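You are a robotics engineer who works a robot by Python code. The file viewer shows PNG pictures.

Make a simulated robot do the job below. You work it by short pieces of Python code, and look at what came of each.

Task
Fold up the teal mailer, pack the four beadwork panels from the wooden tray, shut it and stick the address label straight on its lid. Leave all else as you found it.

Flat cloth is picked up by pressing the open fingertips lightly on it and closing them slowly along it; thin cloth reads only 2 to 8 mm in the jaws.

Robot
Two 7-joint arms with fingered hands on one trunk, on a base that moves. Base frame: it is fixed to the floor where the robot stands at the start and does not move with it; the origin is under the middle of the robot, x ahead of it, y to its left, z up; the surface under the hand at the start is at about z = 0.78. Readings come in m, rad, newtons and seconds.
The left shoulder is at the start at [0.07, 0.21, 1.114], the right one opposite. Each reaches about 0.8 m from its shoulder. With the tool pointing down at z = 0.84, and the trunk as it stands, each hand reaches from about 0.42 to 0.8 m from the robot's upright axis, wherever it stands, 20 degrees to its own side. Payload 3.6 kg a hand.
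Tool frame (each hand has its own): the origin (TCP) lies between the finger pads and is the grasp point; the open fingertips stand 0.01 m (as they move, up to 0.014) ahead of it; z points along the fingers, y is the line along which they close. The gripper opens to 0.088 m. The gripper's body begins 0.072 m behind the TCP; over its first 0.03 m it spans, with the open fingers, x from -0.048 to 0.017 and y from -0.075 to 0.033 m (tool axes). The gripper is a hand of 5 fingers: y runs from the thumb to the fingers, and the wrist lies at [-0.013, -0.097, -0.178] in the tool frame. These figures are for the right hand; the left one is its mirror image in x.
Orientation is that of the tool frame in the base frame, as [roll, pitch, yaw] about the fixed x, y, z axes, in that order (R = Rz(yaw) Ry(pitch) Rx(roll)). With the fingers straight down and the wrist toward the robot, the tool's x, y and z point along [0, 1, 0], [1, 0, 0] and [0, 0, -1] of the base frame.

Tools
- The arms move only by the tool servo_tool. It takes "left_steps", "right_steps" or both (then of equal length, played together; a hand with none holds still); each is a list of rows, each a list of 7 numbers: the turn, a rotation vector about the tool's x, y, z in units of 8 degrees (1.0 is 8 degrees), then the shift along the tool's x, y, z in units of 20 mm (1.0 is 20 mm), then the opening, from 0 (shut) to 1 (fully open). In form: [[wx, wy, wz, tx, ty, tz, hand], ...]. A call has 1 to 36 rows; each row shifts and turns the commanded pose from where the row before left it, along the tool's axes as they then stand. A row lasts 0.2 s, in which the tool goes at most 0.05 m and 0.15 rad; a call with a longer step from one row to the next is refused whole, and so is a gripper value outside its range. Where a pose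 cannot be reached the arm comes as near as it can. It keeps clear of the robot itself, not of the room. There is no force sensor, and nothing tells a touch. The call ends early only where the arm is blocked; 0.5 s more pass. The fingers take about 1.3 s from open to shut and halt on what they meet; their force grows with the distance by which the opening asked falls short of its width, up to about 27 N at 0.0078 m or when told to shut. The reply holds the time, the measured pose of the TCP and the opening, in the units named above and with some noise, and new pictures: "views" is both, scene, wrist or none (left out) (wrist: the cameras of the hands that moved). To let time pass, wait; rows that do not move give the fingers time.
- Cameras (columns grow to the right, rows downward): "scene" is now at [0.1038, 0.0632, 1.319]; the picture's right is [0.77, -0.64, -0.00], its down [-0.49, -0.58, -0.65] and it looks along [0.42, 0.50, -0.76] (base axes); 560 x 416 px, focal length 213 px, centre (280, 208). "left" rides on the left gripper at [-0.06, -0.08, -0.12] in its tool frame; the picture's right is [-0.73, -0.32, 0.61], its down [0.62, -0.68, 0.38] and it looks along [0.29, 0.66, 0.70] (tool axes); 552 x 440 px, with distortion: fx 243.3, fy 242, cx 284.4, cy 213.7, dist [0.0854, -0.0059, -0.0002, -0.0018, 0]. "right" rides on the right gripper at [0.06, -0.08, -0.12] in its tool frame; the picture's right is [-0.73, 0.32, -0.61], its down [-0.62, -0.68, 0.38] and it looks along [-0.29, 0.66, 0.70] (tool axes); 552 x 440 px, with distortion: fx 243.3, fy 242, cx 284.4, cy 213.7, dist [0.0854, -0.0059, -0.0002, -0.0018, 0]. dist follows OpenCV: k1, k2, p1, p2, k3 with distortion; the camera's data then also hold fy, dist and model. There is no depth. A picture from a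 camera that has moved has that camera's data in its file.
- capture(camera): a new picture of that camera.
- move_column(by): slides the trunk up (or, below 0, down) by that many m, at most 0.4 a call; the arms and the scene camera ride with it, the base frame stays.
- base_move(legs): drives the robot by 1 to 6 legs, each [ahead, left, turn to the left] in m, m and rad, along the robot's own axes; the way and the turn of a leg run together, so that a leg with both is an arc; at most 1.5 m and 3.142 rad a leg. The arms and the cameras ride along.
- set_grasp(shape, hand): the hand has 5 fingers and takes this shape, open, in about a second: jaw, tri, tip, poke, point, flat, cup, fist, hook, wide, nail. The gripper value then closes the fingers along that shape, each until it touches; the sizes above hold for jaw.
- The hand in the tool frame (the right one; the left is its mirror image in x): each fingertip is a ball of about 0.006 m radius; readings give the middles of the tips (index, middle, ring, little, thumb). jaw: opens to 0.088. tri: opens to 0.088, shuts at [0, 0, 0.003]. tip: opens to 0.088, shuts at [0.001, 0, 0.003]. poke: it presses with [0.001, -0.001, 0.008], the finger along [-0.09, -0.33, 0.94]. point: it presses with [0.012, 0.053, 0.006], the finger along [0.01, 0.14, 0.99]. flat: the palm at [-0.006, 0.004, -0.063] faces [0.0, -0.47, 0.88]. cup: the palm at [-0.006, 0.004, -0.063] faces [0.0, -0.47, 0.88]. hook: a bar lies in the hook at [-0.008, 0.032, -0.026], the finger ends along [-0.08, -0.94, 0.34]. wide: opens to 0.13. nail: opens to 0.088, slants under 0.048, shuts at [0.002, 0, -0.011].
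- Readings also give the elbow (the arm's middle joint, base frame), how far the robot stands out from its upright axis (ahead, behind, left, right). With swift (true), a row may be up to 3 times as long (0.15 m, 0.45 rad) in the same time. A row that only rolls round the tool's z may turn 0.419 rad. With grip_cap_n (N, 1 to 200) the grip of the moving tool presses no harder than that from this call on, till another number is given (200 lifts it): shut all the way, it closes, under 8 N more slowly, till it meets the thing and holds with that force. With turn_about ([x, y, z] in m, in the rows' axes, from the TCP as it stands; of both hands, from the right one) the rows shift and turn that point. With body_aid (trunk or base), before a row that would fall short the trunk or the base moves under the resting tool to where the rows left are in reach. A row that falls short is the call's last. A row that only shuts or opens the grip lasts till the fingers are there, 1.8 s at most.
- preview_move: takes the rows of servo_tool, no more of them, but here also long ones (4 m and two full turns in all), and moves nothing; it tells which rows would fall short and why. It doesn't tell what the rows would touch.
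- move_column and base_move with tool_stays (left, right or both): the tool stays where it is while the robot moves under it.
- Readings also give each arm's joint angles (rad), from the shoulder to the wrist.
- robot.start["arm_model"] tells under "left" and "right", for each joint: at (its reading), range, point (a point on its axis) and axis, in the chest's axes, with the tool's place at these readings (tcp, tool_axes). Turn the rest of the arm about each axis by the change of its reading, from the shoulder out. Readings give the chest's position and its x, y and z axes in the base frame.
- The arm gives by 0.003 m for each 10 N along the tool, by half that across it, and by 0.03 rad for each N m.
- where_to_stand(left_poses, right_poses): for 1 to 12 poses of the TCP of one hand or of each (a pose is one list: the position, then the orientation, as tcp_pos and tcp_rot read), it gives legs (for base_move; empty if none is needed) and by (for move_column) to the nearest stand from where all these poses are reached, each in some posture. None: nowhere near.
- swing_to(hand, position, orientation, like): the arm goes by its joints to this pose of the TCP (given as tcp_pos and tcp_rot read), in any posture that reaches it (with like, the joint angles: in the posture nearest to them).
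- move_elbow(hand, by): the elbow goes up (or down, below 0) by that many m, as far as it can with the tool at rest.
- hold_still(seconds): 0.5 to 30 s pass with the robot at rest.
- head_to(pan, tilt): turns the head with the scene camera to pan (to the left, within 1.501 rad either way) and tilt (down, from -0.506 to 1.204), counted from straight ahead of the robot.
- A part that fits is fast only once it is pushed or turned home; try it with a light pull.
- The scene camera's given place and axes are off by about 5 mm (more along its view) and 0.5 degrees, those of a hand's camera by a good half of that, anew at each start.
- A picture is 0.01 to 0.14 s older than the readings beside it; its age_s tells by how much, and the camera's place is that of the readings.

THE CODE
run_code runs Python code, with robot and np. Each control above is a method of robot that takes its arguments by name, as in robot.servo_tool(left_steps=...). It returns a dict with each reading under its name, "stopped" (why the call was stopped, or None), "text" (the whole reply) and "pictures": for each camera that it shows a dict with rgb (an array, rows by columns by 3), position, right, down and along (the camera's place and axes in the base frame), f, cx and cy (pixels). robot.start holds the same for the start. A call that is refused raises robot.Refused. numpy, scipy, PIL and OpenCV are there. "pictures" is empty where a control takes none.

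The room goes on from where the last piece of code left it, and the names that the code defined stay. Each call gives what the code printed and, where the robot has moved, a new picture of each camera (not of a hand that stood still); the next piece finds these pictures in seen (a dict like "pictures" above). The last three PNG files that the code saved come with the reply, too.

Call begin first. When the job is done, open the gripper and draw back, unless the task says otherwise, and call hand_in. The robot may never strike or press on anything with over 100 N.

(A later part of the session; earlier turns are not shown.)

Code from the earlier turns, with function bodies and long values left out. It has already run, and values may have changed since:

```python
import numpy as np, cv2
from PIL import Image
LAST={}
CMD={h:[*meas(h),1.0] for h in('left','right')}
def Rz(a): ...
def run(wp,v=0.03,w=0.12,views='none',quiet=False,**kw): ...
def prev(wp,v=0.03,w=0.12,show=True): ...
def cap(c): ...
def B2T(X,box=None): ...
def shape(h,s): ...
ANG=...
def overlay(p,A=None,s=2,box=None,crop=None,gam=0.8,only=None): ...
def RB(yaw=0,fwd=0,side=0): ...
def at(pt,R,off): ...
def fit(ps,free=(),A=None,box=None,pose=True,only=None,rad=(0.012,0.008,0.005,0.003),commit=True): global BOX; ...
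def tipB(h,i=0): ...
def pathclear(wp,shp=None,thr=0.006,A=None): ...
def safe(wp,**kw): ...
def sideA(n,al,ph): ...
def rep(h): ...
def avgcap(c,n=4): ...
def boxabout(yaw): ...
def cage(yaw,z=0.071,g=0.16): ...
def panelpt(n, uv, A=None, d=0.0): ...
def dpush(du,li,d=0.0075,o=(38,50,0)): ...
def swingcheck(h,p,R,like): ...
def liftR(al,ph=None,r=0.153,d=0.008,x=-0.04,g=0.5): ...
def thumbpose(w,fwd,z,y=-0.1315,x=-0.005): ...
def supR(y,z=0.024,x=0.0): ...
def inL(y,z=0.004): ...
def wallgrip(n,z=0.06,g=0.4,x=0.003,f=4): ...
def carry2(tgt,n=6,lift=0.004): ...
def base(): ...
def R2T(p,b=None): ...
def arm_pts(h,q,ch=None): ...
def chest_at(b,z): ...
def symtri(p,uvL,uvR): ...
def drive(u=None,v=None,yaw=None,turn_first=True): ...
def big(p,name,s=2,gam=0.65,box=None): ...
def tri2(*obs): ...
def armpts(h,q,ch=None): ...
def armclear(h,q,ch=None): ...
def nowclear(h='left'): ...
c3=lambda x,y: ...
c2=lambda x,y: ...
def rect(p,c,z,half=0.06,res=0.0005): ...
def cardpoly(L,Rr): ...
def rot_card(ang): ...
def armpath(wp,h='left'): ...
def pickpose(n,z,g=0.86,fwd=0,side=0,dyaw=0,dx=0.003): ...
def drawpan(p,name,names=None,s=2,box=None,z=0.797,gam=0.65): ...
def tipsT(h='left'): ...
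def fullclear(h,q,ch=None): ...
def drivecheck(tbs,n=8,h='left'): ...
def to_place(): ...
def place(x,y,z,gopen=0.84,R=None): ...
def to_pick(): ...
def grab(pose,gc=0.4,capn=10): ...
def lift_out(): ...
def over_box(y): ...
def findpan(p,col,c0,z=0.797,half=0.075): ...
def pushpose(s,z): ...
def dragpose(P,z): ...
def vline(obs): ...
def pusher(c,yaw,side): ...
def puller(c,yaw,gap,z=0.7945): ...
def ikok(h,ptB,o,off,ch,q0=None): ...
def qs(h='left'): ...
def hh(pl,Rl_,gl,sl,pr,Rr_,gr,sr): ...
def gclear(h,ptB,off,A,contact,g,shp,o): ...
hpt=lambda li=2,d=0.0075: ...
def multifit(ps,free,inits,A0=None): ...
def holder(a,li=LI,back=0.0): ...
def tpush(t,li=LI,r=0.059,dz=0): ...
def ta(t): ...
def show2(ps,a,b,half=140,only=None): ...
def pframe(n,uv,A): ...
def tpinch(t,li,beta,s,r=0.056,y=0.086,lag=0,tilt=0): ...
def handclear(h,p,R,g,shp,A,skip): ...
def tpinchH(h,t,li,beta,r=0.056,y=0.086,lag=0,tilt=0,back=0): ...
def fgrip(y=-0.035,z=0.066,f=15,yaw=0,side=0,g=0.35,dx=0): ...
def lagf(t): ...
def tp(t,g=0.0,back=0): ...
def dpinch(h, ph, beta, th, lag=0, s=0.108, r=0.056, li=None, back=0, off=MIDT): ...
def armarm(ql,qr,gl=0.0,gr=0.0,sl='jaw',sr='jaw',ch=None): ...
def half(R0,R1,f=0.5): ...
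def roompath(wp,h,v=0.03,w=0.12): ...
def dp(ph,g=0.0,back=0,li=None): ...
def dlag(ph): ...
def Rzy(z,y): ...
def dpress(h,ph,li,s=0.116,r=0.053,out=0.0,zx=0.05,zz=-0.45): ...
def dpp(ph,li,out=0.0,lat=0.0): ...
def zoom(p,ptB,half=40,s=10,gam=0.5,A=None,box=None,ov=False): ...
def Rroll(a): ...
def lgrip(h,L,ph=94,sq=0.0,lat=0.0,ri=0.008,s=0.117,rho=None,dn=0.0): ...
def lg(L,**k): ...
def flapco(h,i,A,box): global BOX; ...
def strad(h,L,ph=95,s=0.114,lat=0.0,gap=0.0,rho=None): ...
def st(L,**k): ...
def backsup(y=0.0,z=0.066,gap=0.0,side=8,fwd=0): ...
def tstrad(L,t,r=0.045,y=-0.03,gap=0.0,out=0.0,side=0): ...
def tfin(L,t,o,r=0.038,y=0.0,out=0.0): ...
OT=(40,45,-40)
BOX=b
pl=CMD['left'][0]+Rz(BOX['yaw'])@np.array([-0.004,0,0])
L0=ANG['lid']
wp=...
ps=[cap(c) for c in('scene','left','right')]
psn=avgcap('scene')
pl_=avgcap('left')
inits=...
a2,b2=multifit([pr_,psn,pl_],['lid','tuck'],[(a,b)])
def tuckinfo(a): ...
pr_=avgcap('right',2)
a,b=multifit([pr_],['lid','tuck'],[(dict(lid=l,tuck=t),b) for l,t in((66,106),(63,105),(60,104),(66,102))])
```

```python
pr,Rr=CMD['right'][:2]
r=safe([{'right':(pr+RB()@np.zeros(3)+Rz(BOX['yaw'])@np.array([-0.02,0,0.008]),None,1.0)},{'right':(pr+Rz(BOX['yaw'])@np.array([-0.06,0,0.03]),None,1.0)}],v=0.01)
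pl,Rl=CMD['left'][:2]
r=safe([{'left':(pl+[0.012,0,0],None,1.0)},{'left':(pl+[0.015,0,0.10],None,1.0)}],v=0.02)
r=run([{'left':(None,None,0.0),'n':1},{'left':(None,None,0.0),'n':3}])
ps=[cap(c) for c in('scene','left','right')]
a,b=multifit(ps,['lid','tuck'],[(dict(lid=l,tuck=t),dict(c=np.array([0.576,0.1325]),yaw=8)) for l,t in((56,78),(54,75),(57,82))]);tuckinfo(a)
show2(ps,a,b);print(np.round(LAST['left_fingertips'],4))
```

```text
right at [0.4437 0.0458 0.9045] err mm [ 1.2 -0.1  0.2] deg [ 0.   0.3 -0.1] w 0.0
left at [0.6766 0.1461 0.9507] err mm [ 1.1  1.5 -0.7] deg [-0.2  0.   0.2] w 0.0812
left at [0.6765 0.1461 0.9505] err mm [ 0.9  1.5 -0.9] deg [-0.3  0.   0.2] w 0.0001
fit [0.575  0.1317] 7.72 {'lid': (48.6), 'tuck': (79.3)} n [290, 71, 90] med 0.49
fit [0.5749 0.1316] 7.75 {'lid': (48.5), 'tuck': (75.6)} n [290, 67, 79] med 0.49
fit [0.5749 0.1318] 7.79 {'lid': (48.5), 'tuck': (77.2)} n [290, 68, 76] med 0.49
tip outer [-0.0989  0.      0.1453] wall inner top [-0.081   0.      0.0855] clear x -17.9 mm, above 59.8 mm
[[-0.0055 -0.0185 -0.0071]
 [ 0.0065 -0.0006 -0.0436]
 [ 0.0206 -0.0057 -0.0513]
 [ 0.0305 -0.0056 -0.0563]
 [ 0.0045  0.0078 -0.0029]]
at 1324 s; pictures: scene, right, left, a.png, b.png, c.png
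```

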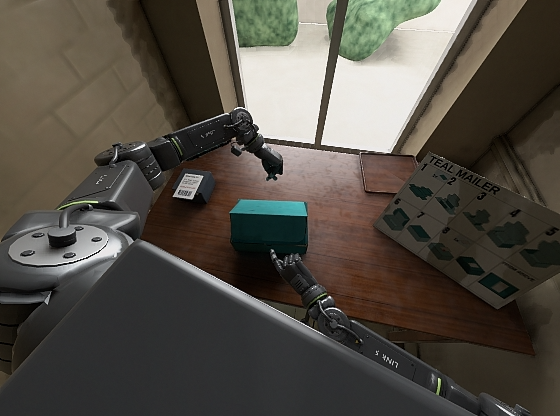

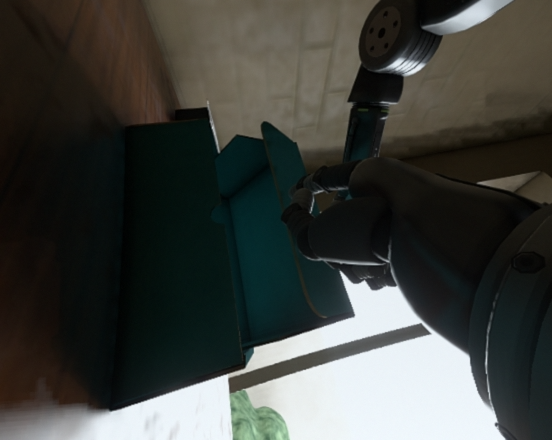

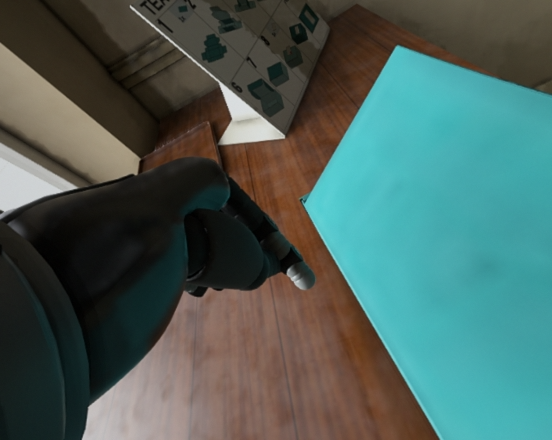

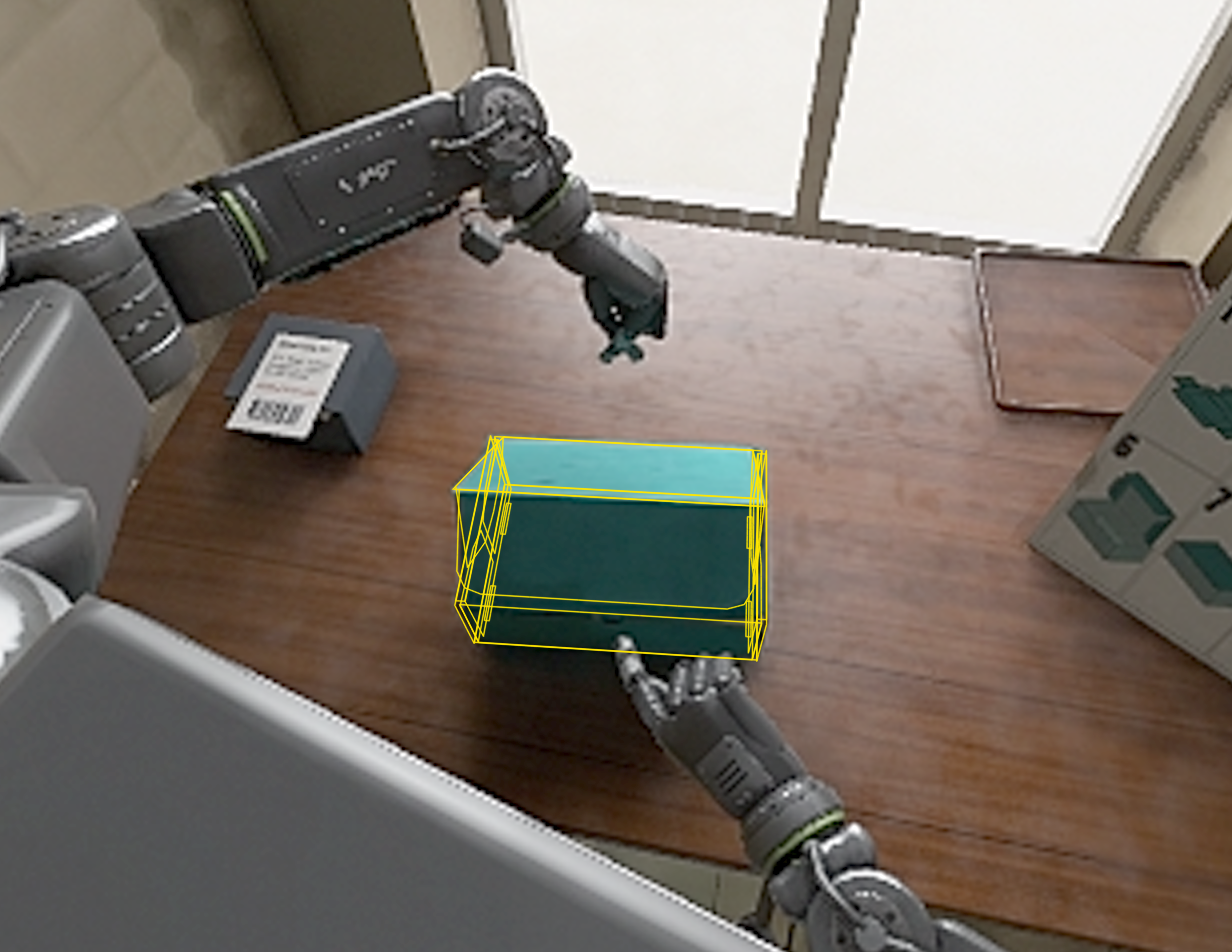

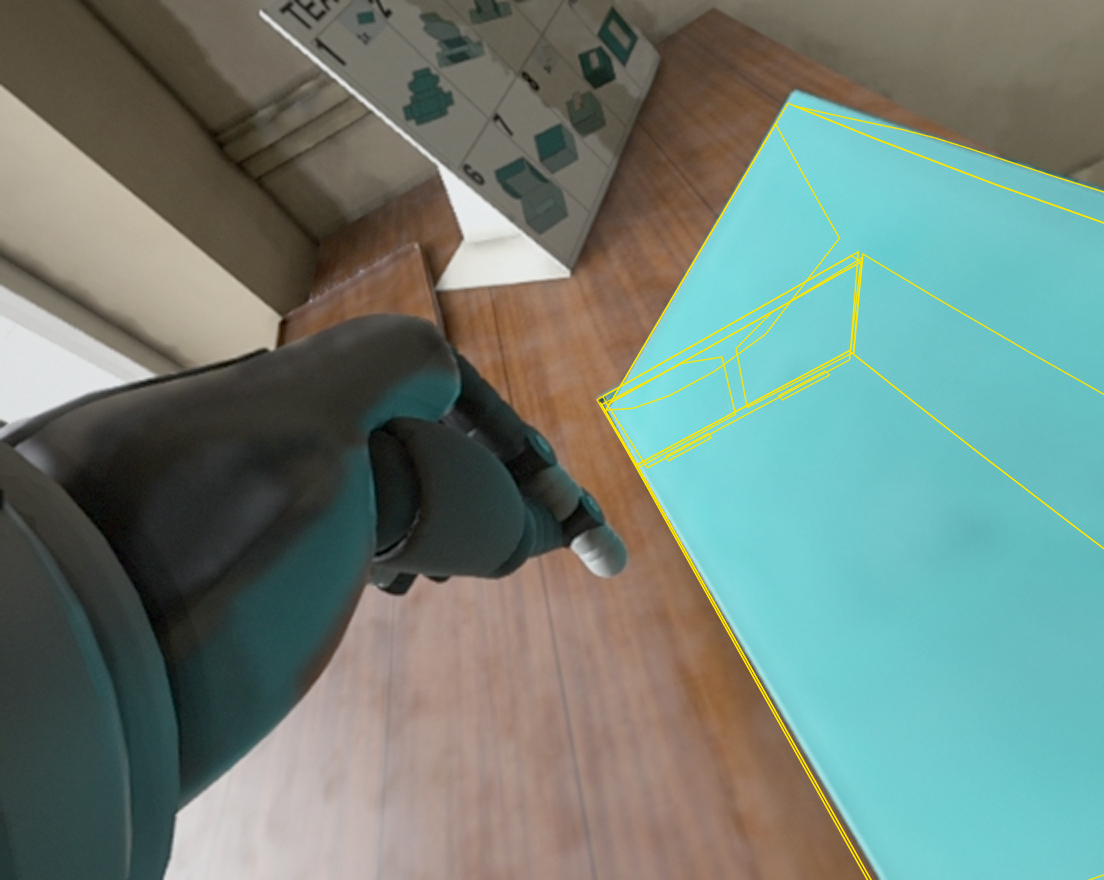

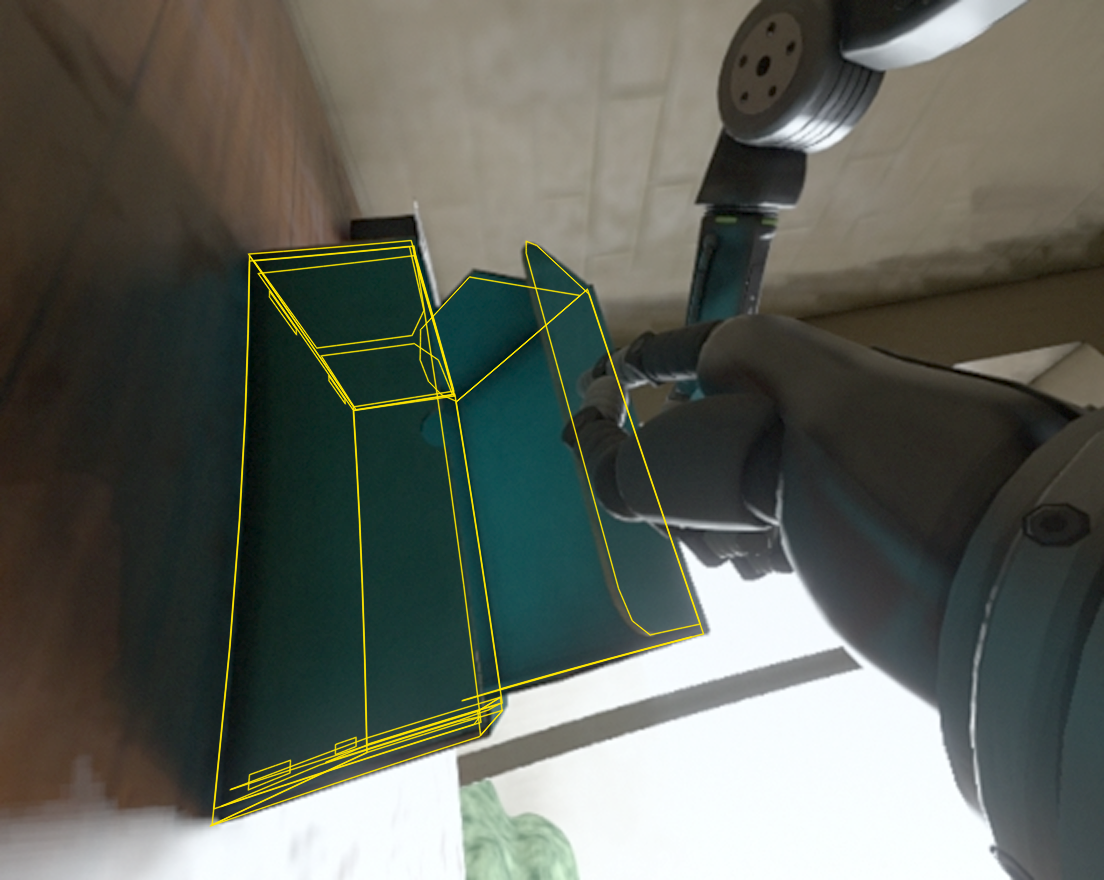

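```python
BOX=b;ANG.update(a);ANG['tuck']=77
r=run([{'left':(None,None,1.0),'n':1},{'left':(None,None,1.0),'n':2}])
shape('left','poke');r=run([{'left':(None,None,1.0),'n':2}]);print(np.round(LAST['left_fingertips'],4))
PK=np.array(LAST['left_fingertips'][0])
OL=(-80,12,-8)
def lpress(L,s=0.105,y=0.0,out=0.0,o=None):
    R=RB(*(o or OL));return at(B2T(panelpt('lid',(0.165+s,y),dict(lid=L),-0.0075-out)),R,PK),R,1.0
p,R,g=lpress(48.5,out=0.02);print('finger dir',np.round(R@np.array([0.09,-0.33,0.94]),2))
for L in(48,60,90): print(L,handclear('left',*lpress(L)[:2],0.0,'tip',dict(lid=L,tuck=100),('lid',['index','thumb'])))
wp=[{'left':(p+[0.03,0,0.03],R,1.0)},{'left':(p,R,1.0)}]
print(prev(wp+[{'left':lpress(L)} for L in(50,60,75,90)]))
r=safe(wp,v=0.02)
r=safe([{'left':lpress(48.5,out=0.002)}]+[{'left':lpress(L)} for L in(51,54,57)],v=0.005)
ps=[cap(c) for c in('scene','left','right')]
a,b=multifit(ps,['lid','tuck'],[(dict(lid=l,tuck=t),BOX) for l,t in((56,77),(54,77))]);tuckinfo(a)
show2(ps,a,b)
```

```text
left at [0.6765 0.1461 0.9505] err mm [ 0.9  1.5 -0.9] deg [-0.3  0.   0.2] w 0.0828
left at [0.6765 0.1461 0.9505] err mm [ 0.9  1.5 -0.9] deg [-0.3  0.   0.2] w 0.0
[[-0.0016 -0.0003  0.003 ]
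 [ 0.0082 -0.0027 -0.0391]
 [ 0.0216 -0.0059 -0.0465]
 [ 0.0316 -0.0075 -0.0513]
 [-0.0053 -0.003  -0.0334]]
finger dir [-0.08  0.11 -0.99]
48 (0.02, 'thumb-lid')
60 (0.019, 'thumb-lid')
90 (0.019, 'thumb-lid')
True
left at [0.5994 0.1366 0.9575] err mm [ 1.2  1.1 -0.4] deg [0.  0.1 0.3] w 0.0
left at [0.5758 0.1332 0.9312] err mm [ 1.   0.9 -0. ] deg [0.  0.1 0.3] w 0.0
fit [0.5751 0.1318] 8.54 {'lid': (54.7), 'tuck': (78.4)} n [267, 38, 95] med 0.49
fit [0.575  0.1319] 8.53 {'lid': (54.7), 'tuck': (78.5)} n [263, 36, 92] med 0.49
tip outer [-0.1051  0.      0.1267] wall inner top [-0.081   0.      0.0855] clear x -24.1 mm, above 41.2 mm
at 1338 s; pictures: scene, left, a.png, b.png, c.png
```

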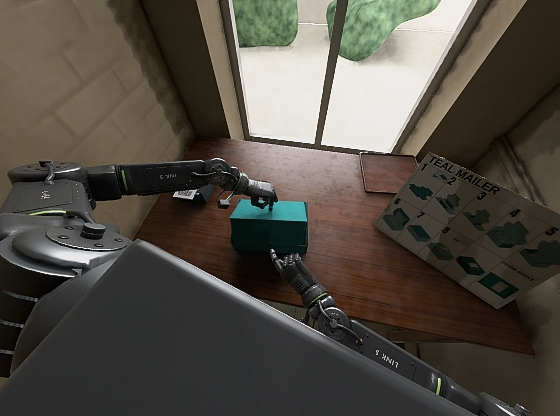

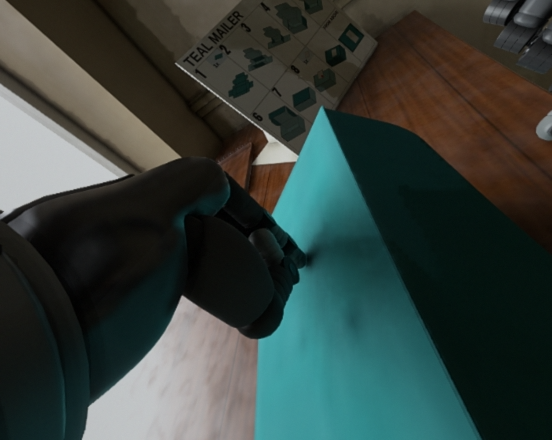

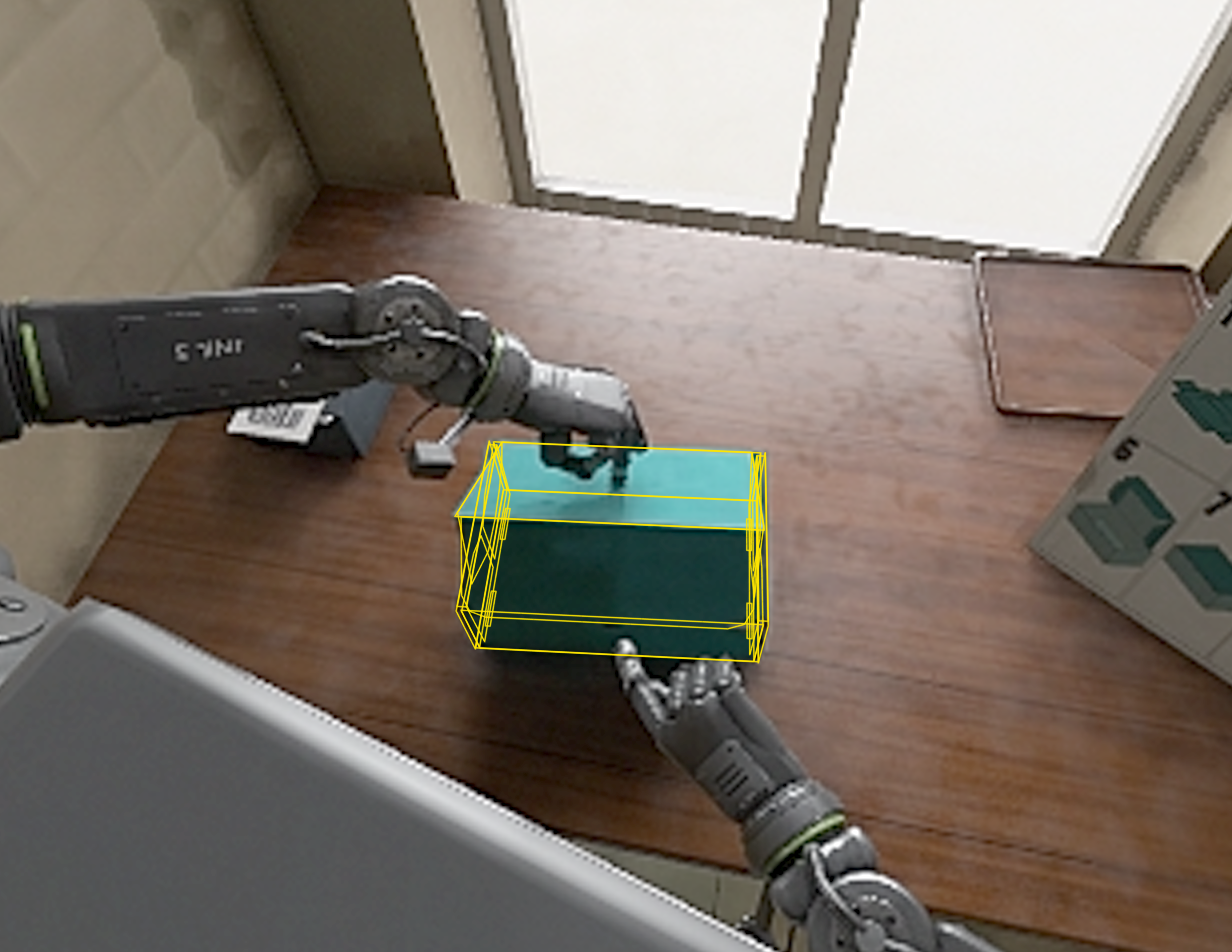

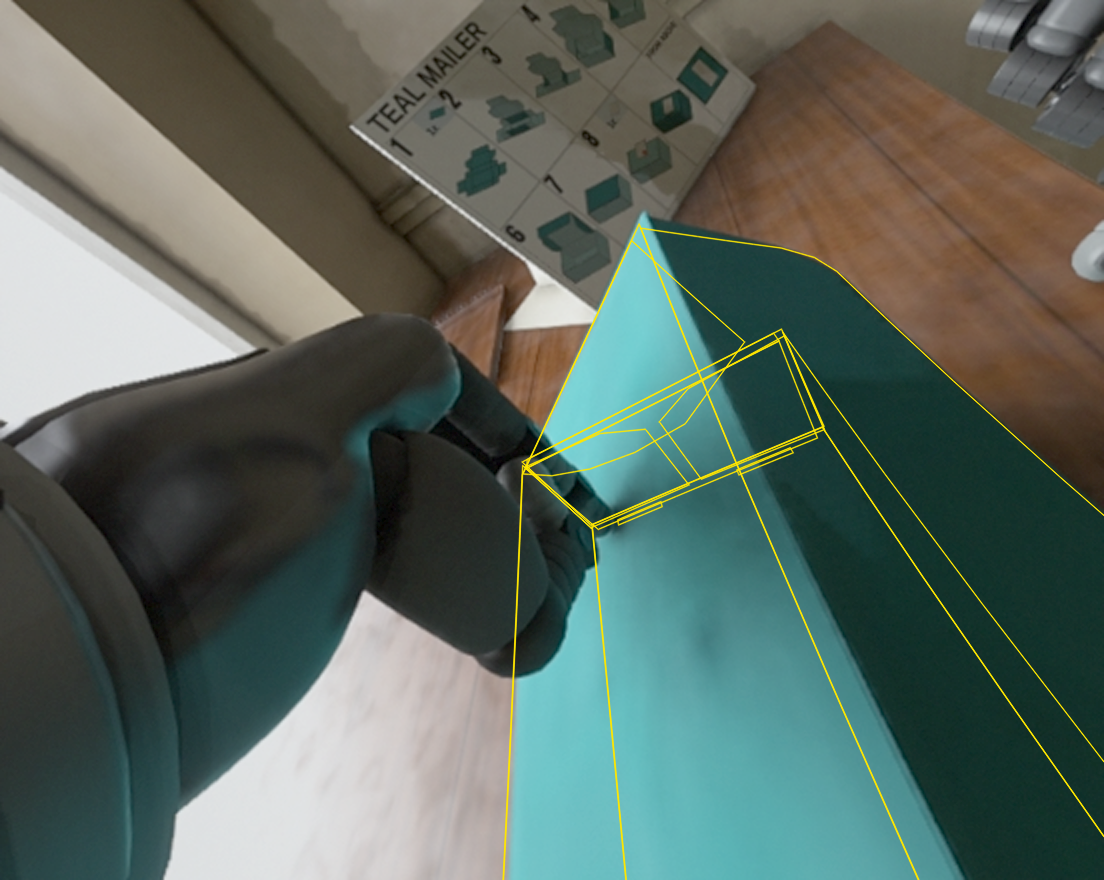

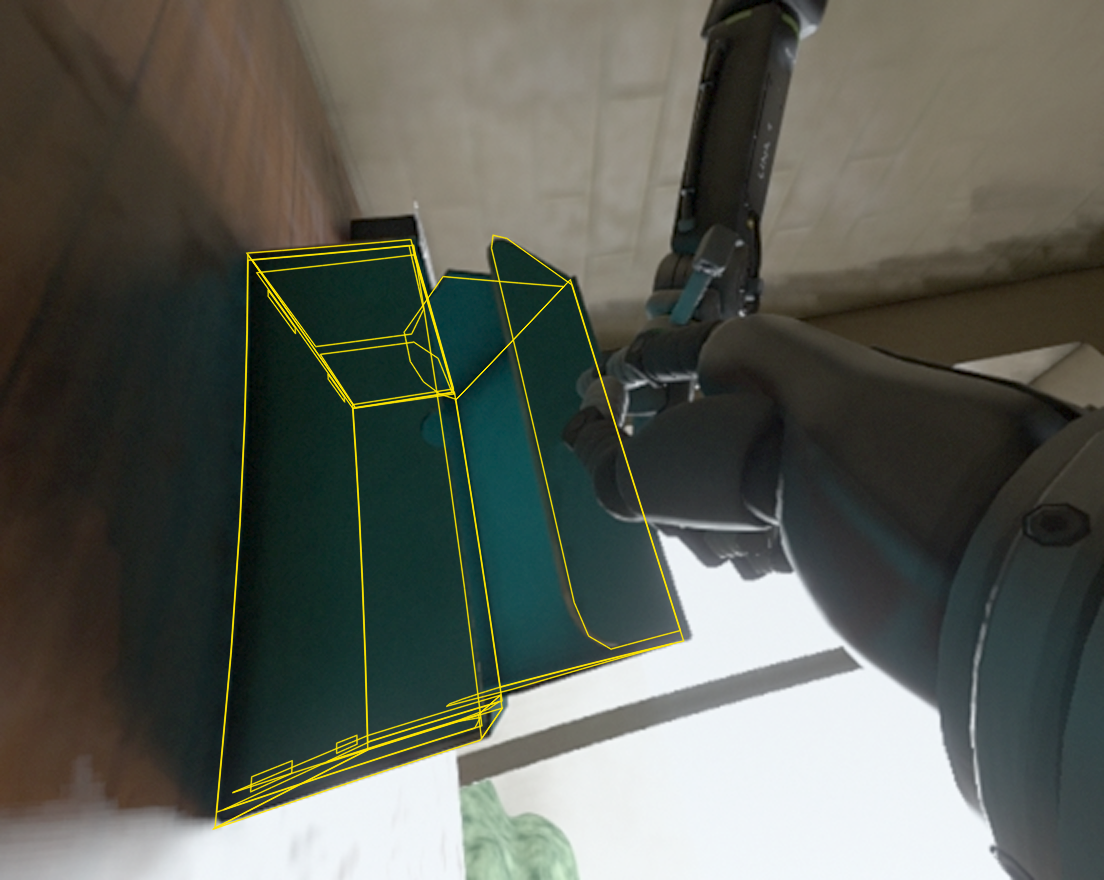

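```python
RR_=0.054
wp=[{'left':lpress(60),'right':tfin(57.5,77,OT,r=RR_,y=0.0,out=0.012),'v':0.012}]
pathclear([{'right':w_['right']} for w_ in wp],thr=0.008,A=dict(lid=55))
wp+=[{'right':tfin(L,t,OT,r=RR_,y=0.0)} for L,t in((58,80),(58,88),(57.5,96),(57,103),(57,109))]
r=safe(wp,v=0.006)
ps=[cap('scene'),cap('left'),avgcap('right',2)]
a,b=multifit(ps,['lid','tuck'],[(dict(lid=l,tuck=t),dict(c=BOX['c']+[dx,0],yaw=8)) for l,t,dx in((57,106,0),(57,100,0.004),(58,95,0.008),(58,88,0.016))]);tuckinfo(a)
show2(ps,a,b)
```

```text
right 3 {}
left at [0.5728 0.1318 0.9274] err mm [ 1.1 -0.1  0.7] deg [0.  0.1 0.2] w 0.0
right at [0.502  0.0734 0.8813] err mm [-0.4  0.4  0.7] deg [0.2 0.2 0.2] w 0.0
fit [0.5752 0.1325] 7.98 {'lid': (58.2), 'tuck': (106.0)} n [256, 85, 71] med 0.43
fit [0.5756 0.1321] 9.31 {'lid': (59.0), 'tuck': (98.7)} n [246, 52, 73] med 0.58
fit [0.5755 0.1324] 9.11 {'lid': (58.8), 'tuck': (98.6)} n [247, 51, 67] med 0.52
tip outer [-0.0762  0.      0.0966] wall inner top [-0.081   0.      0.0855] clear x 4.9 mm, above 11.1 mm
at 1341 s; pictures: scene, right, left, a.png, b.png, c.png
```

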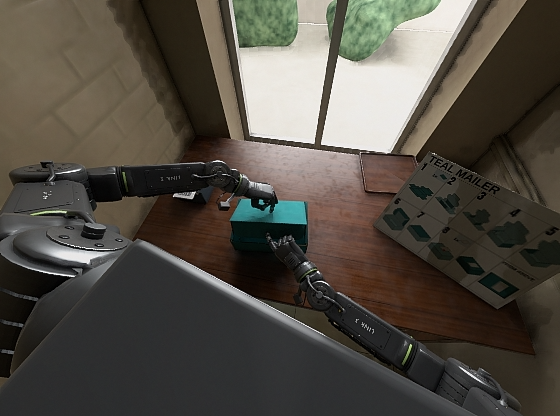

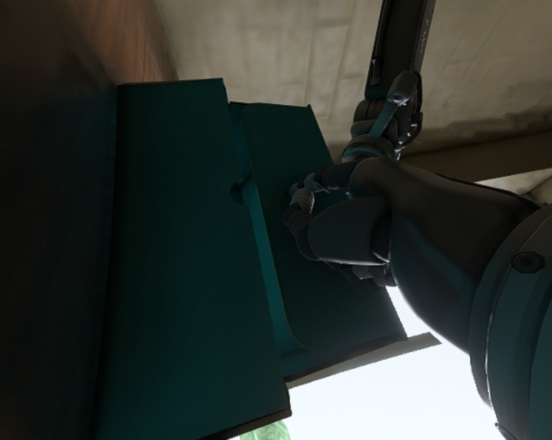

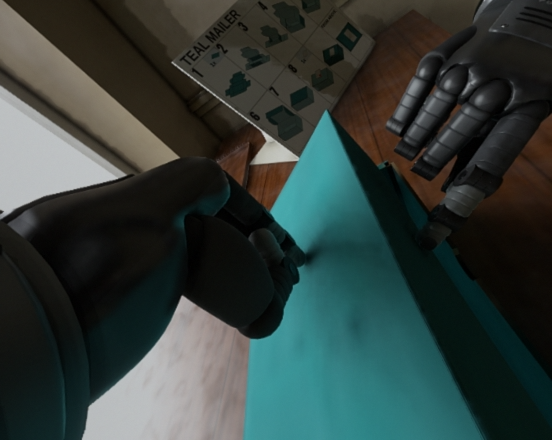

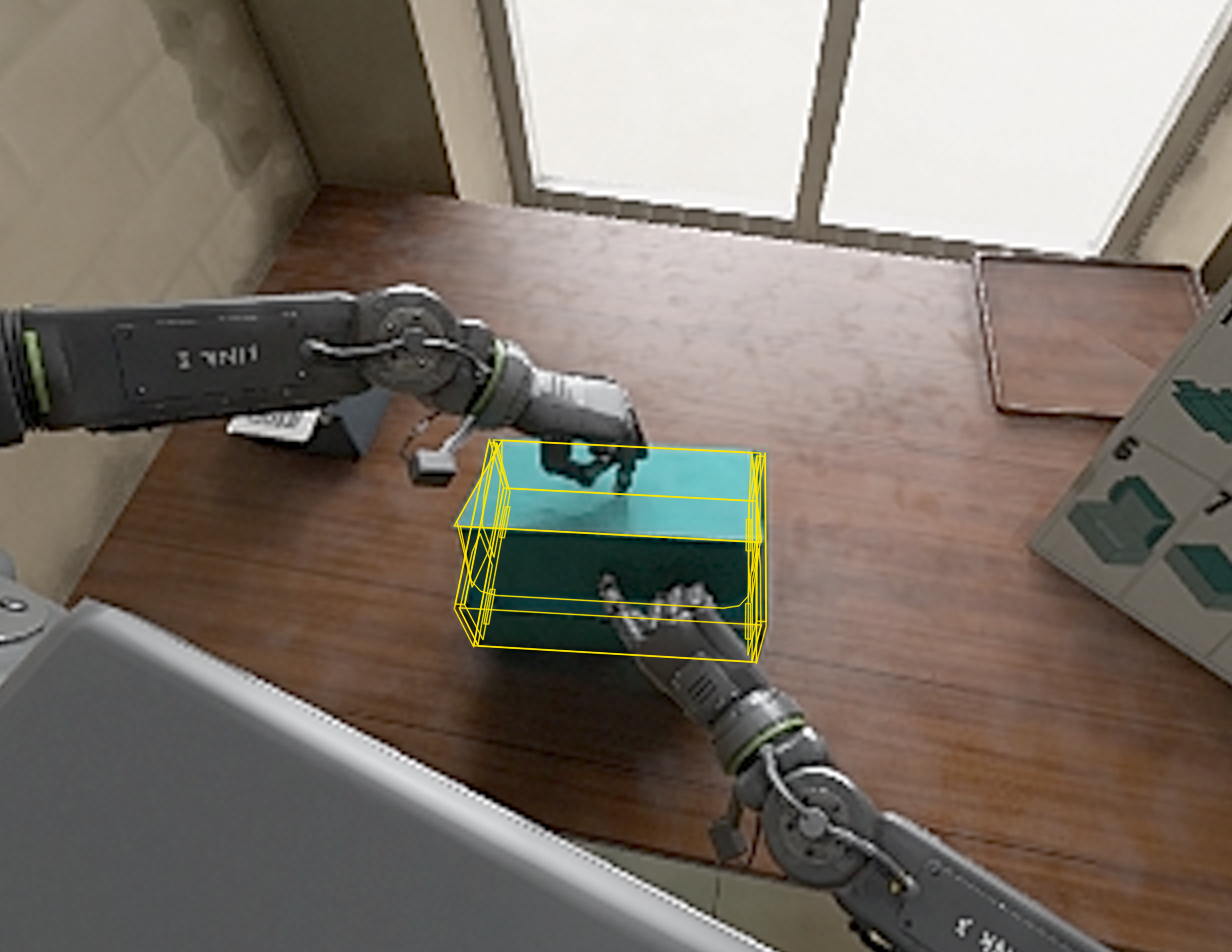

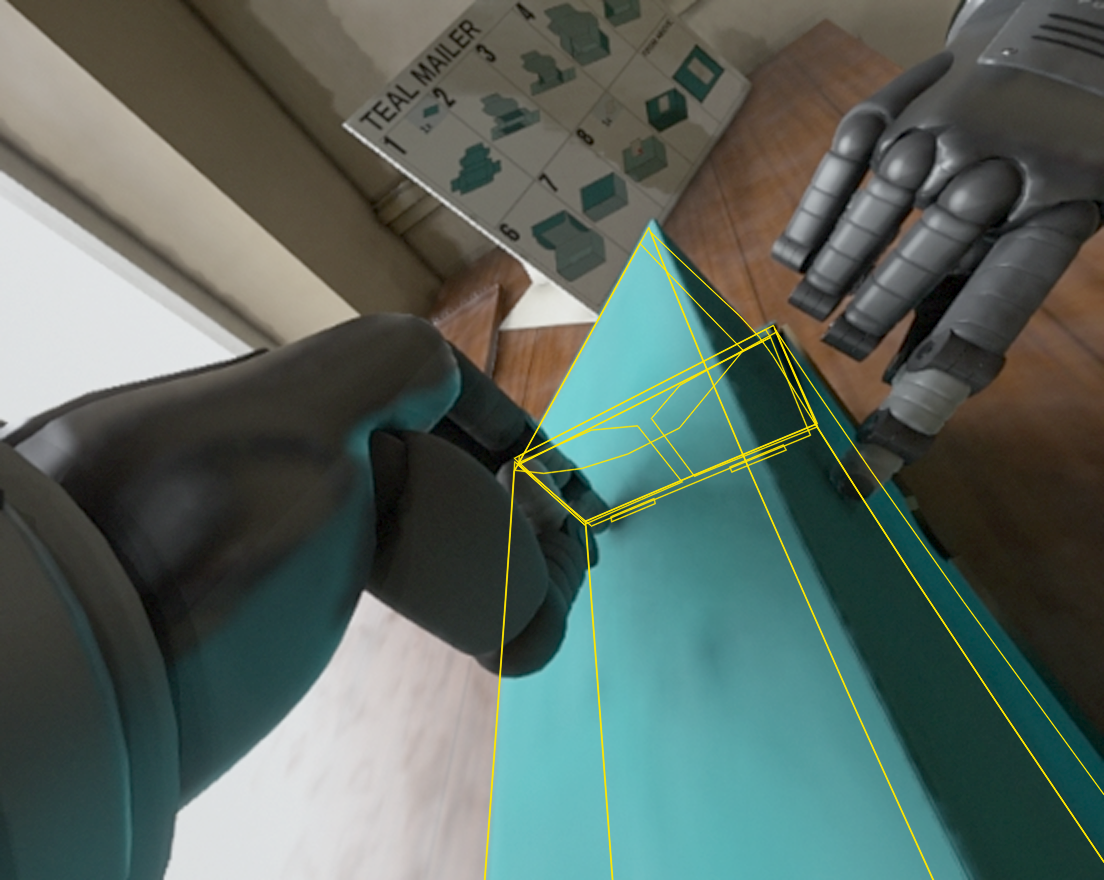

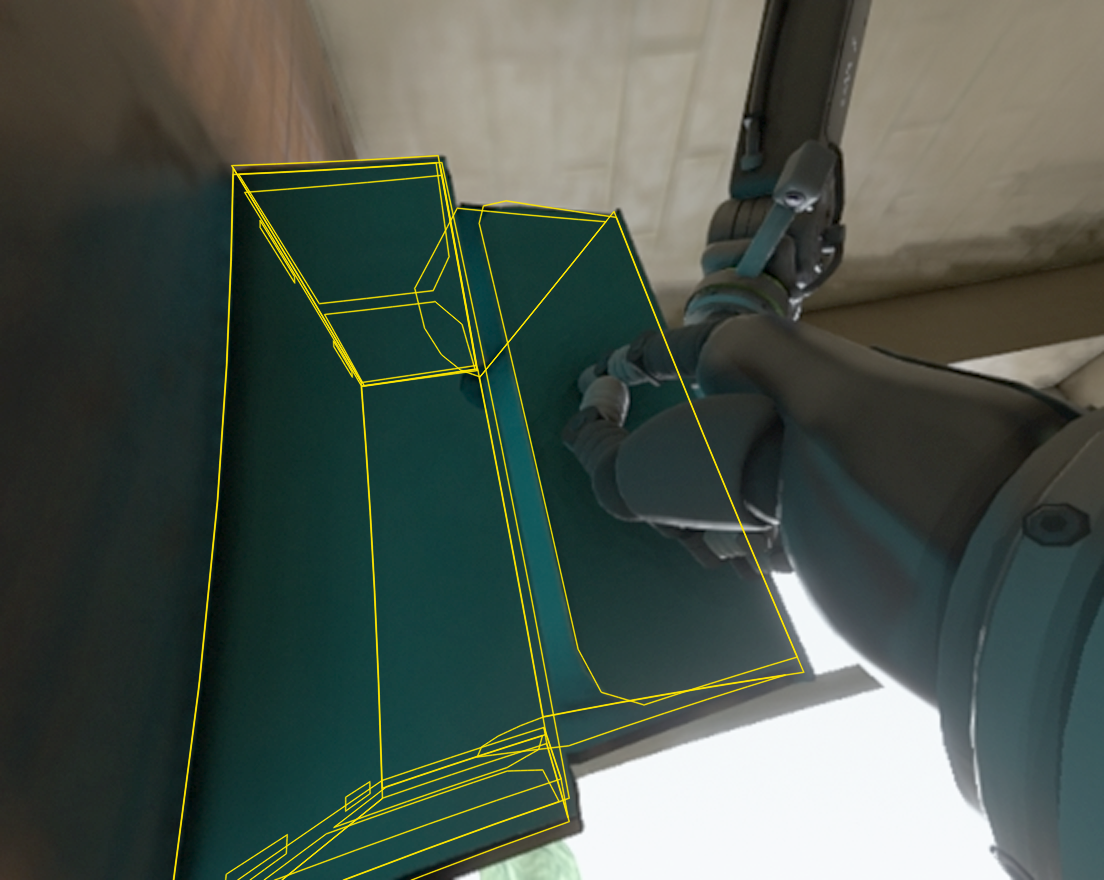

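```python
wp=[{'left':lpress(60+d),'right':tfin(57+d,109,OT,r=RR_-0.0009*d,y=0.0)} for d in(2.5,5,7.5,10)]
r=safe(wp,v=0.004)
ps=[cap('scene'),cap('left'),avgcap('right',2)]
a,b=multifit(ps,['lid','tuck'],[(dict(lid=l,tuck=t),b) for l,t in((68,106),(66,104),(63,104))]);tuckinfo(a)
show2(ps,a,b);big(ps[2],'c.png',2,0.5)
```

```text
left at [0.5643 0.1325 0.912 ] err mm [1.5 1.8 1.3] deg [0.  0.1 0.3] w 0.0
right at [0.4985 0.0734 0.8621] err mm [-0.5  0.9 -0.1] deg [-0.1  0.   0.3] w 0.0807
fit [0.5747 0.1325] 8.16 {'lid': (67.0), 'tuck': (110.8)} n [276, 102, 81] med 0.48
fit [0.5747 0.1324] 8.27 {'lid': (67.0), 'tuck': (103.0)} n [254, 93, 77] med 0.49
fit [0.5747 0.1324] 8.29 {'lid': (67.0), 'tuck': (103.0)} n [251, 93, 76] med 0.5
tip outer [-0.0697  0.      0.0715] wall inner top [-0.081   0.      0.0855] clear x 11.3 mm, above -14.0 mm
at 1343 s; pictures: scene, right, left, a.png, b.png, c.png
```

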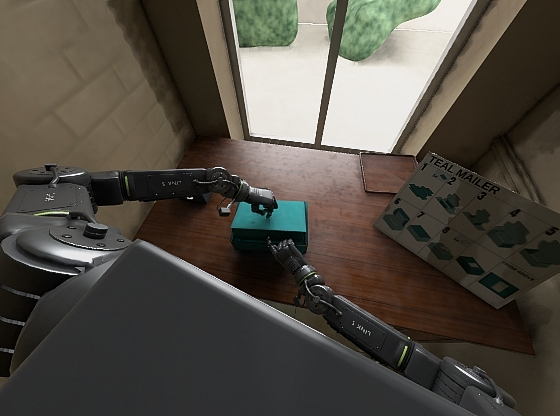

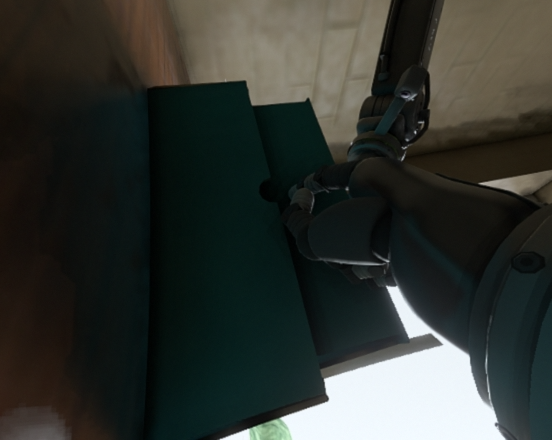

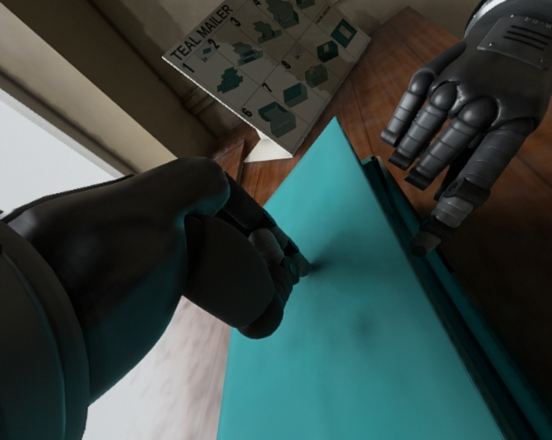

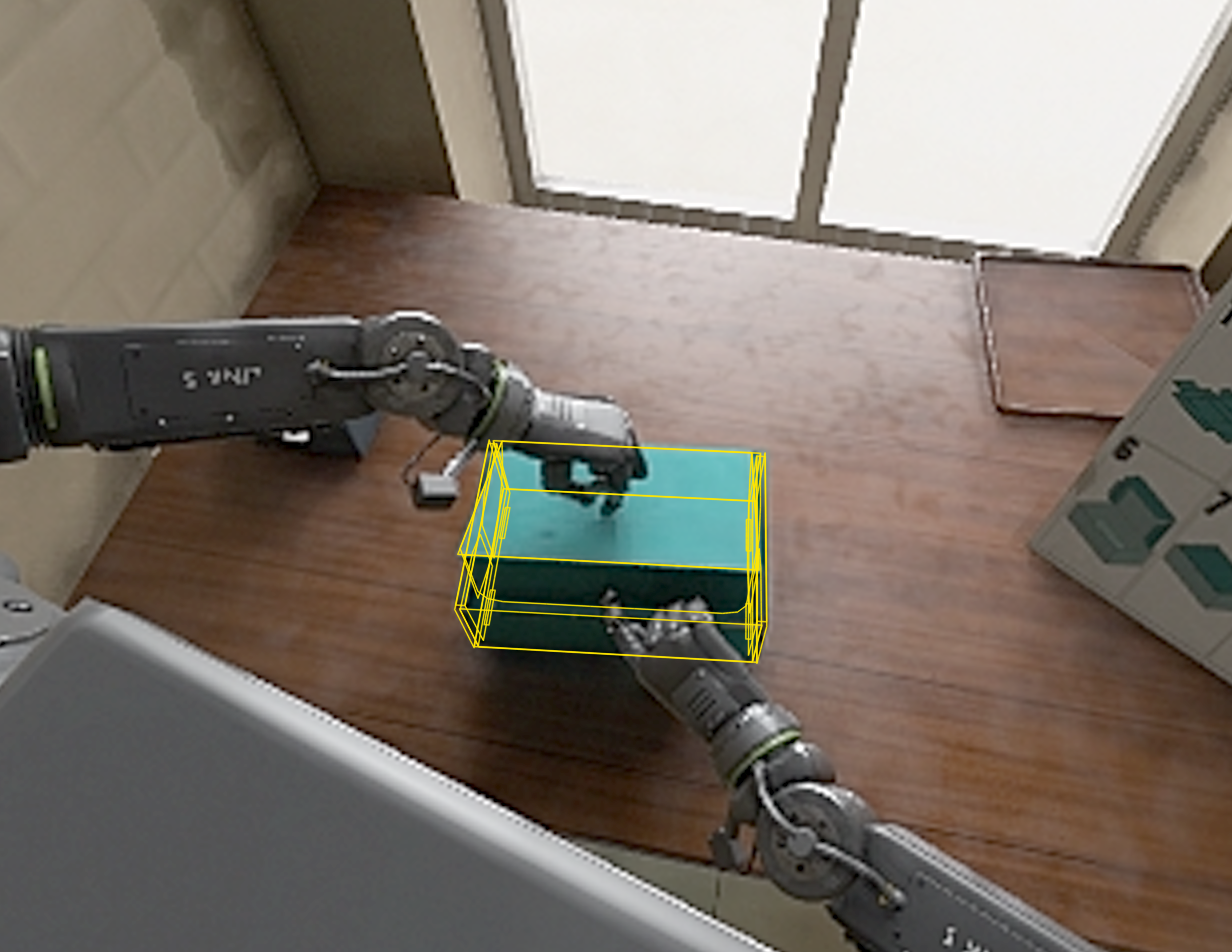

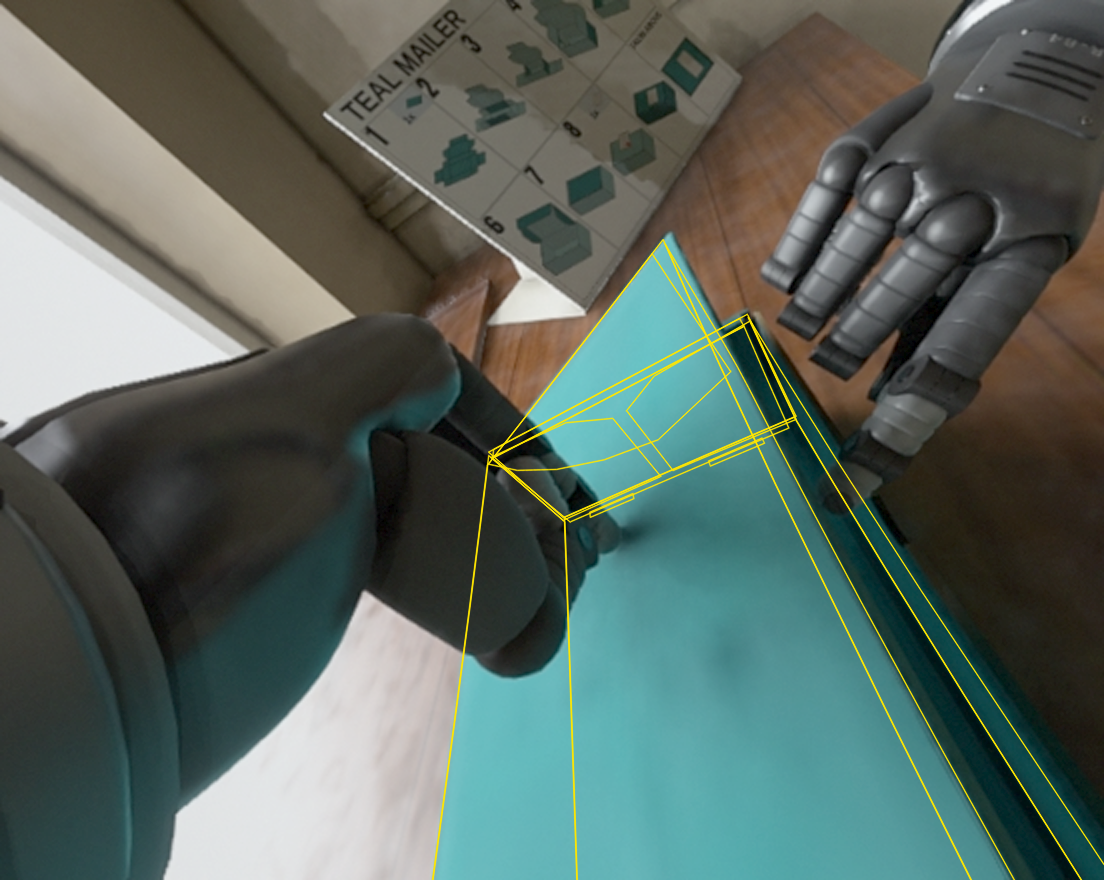

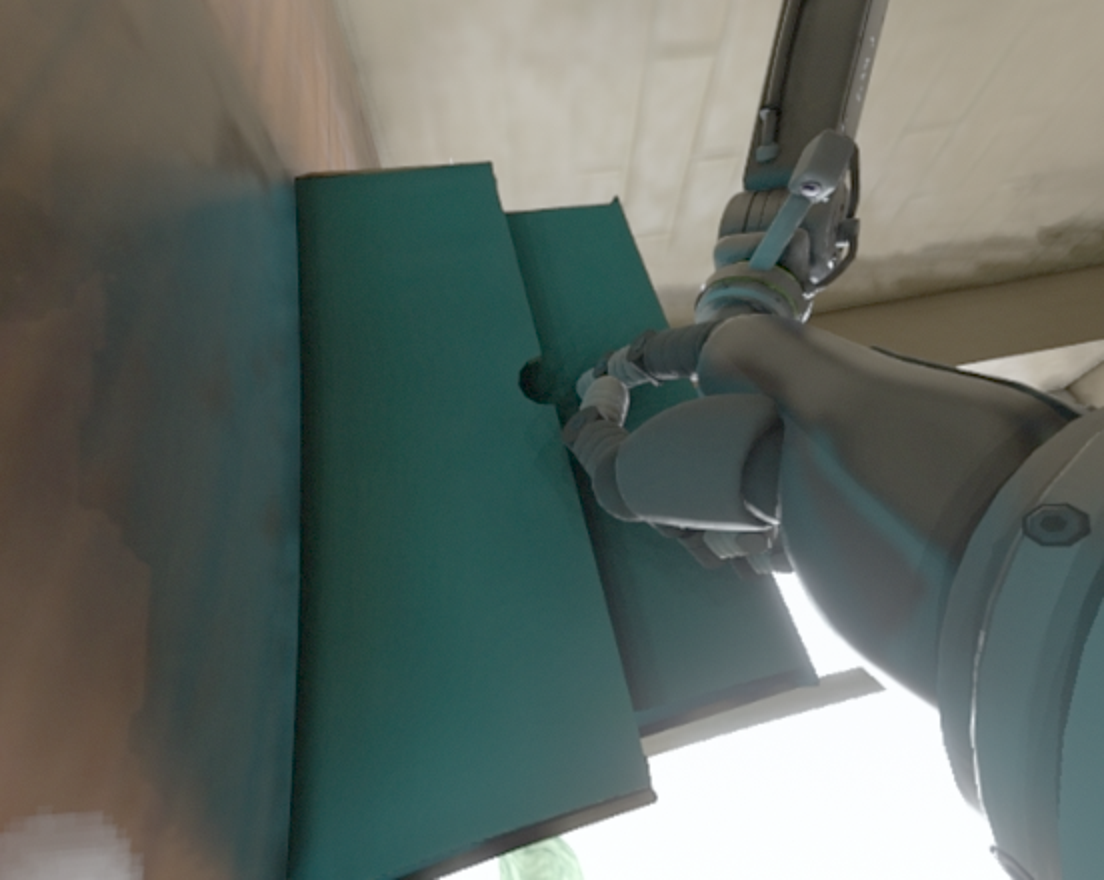

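```python
pr,Rr=CMD['right'][:2]
r=safe([{'right':(pr+Rz(BOX['yaw'])@np.array([-0.012,0,0.003]),None,1.0),'v':0.005},{'right':(pr+Rz(BOX['yaw'])@np.array([-0.06,-0.02,0.035]),None,1.0)}],v=0.02)
r=safe([{'left':lpress(L)} for L in(74,78,82,86)],v=0.004)
print(np.round(LAST['left_fingertips'][0],4),np.round(tipB('left',0),4))
ps=[cap('scene'),cap('left'),avgcap('right',2)]
a,b=multifit(ps,['lid'],[(dict(lid=l,tuck=94),b) for l in(84,81,78)])
show2(ps,a,b);big(ps[2],'c.png',2,0.5)
```

```text
right at [0.4434 0.0443 0.897 ] err mm [ 1.2 -0.3 -0.2] deg [ 0.3  0.4 -0.1] w 0.0807
left at [0.5563 0.1298 0.8847] err mm [1.5 0.2 2.1] deg [0.  0.1 0.2] w 0.0
[-0.0026 -0.0077 -0.0002] [-0.0229  0.0076  0.1037]
fit [0.574  0.1321] 8.19 {'lid': (83.9)} n [270, 95, 89] med 0.52
fit [0.5738 0.1321] 8.18 {'lid': (83.9)} n [271, 95, 87] med 0.49
fit [0.5738 0.1322] 8.28 {'lid': (83.9)} n [268, 93, 88] med 0.48
at 1348 s; pictures: scene, right, left, a.png, b.png, c.png
```

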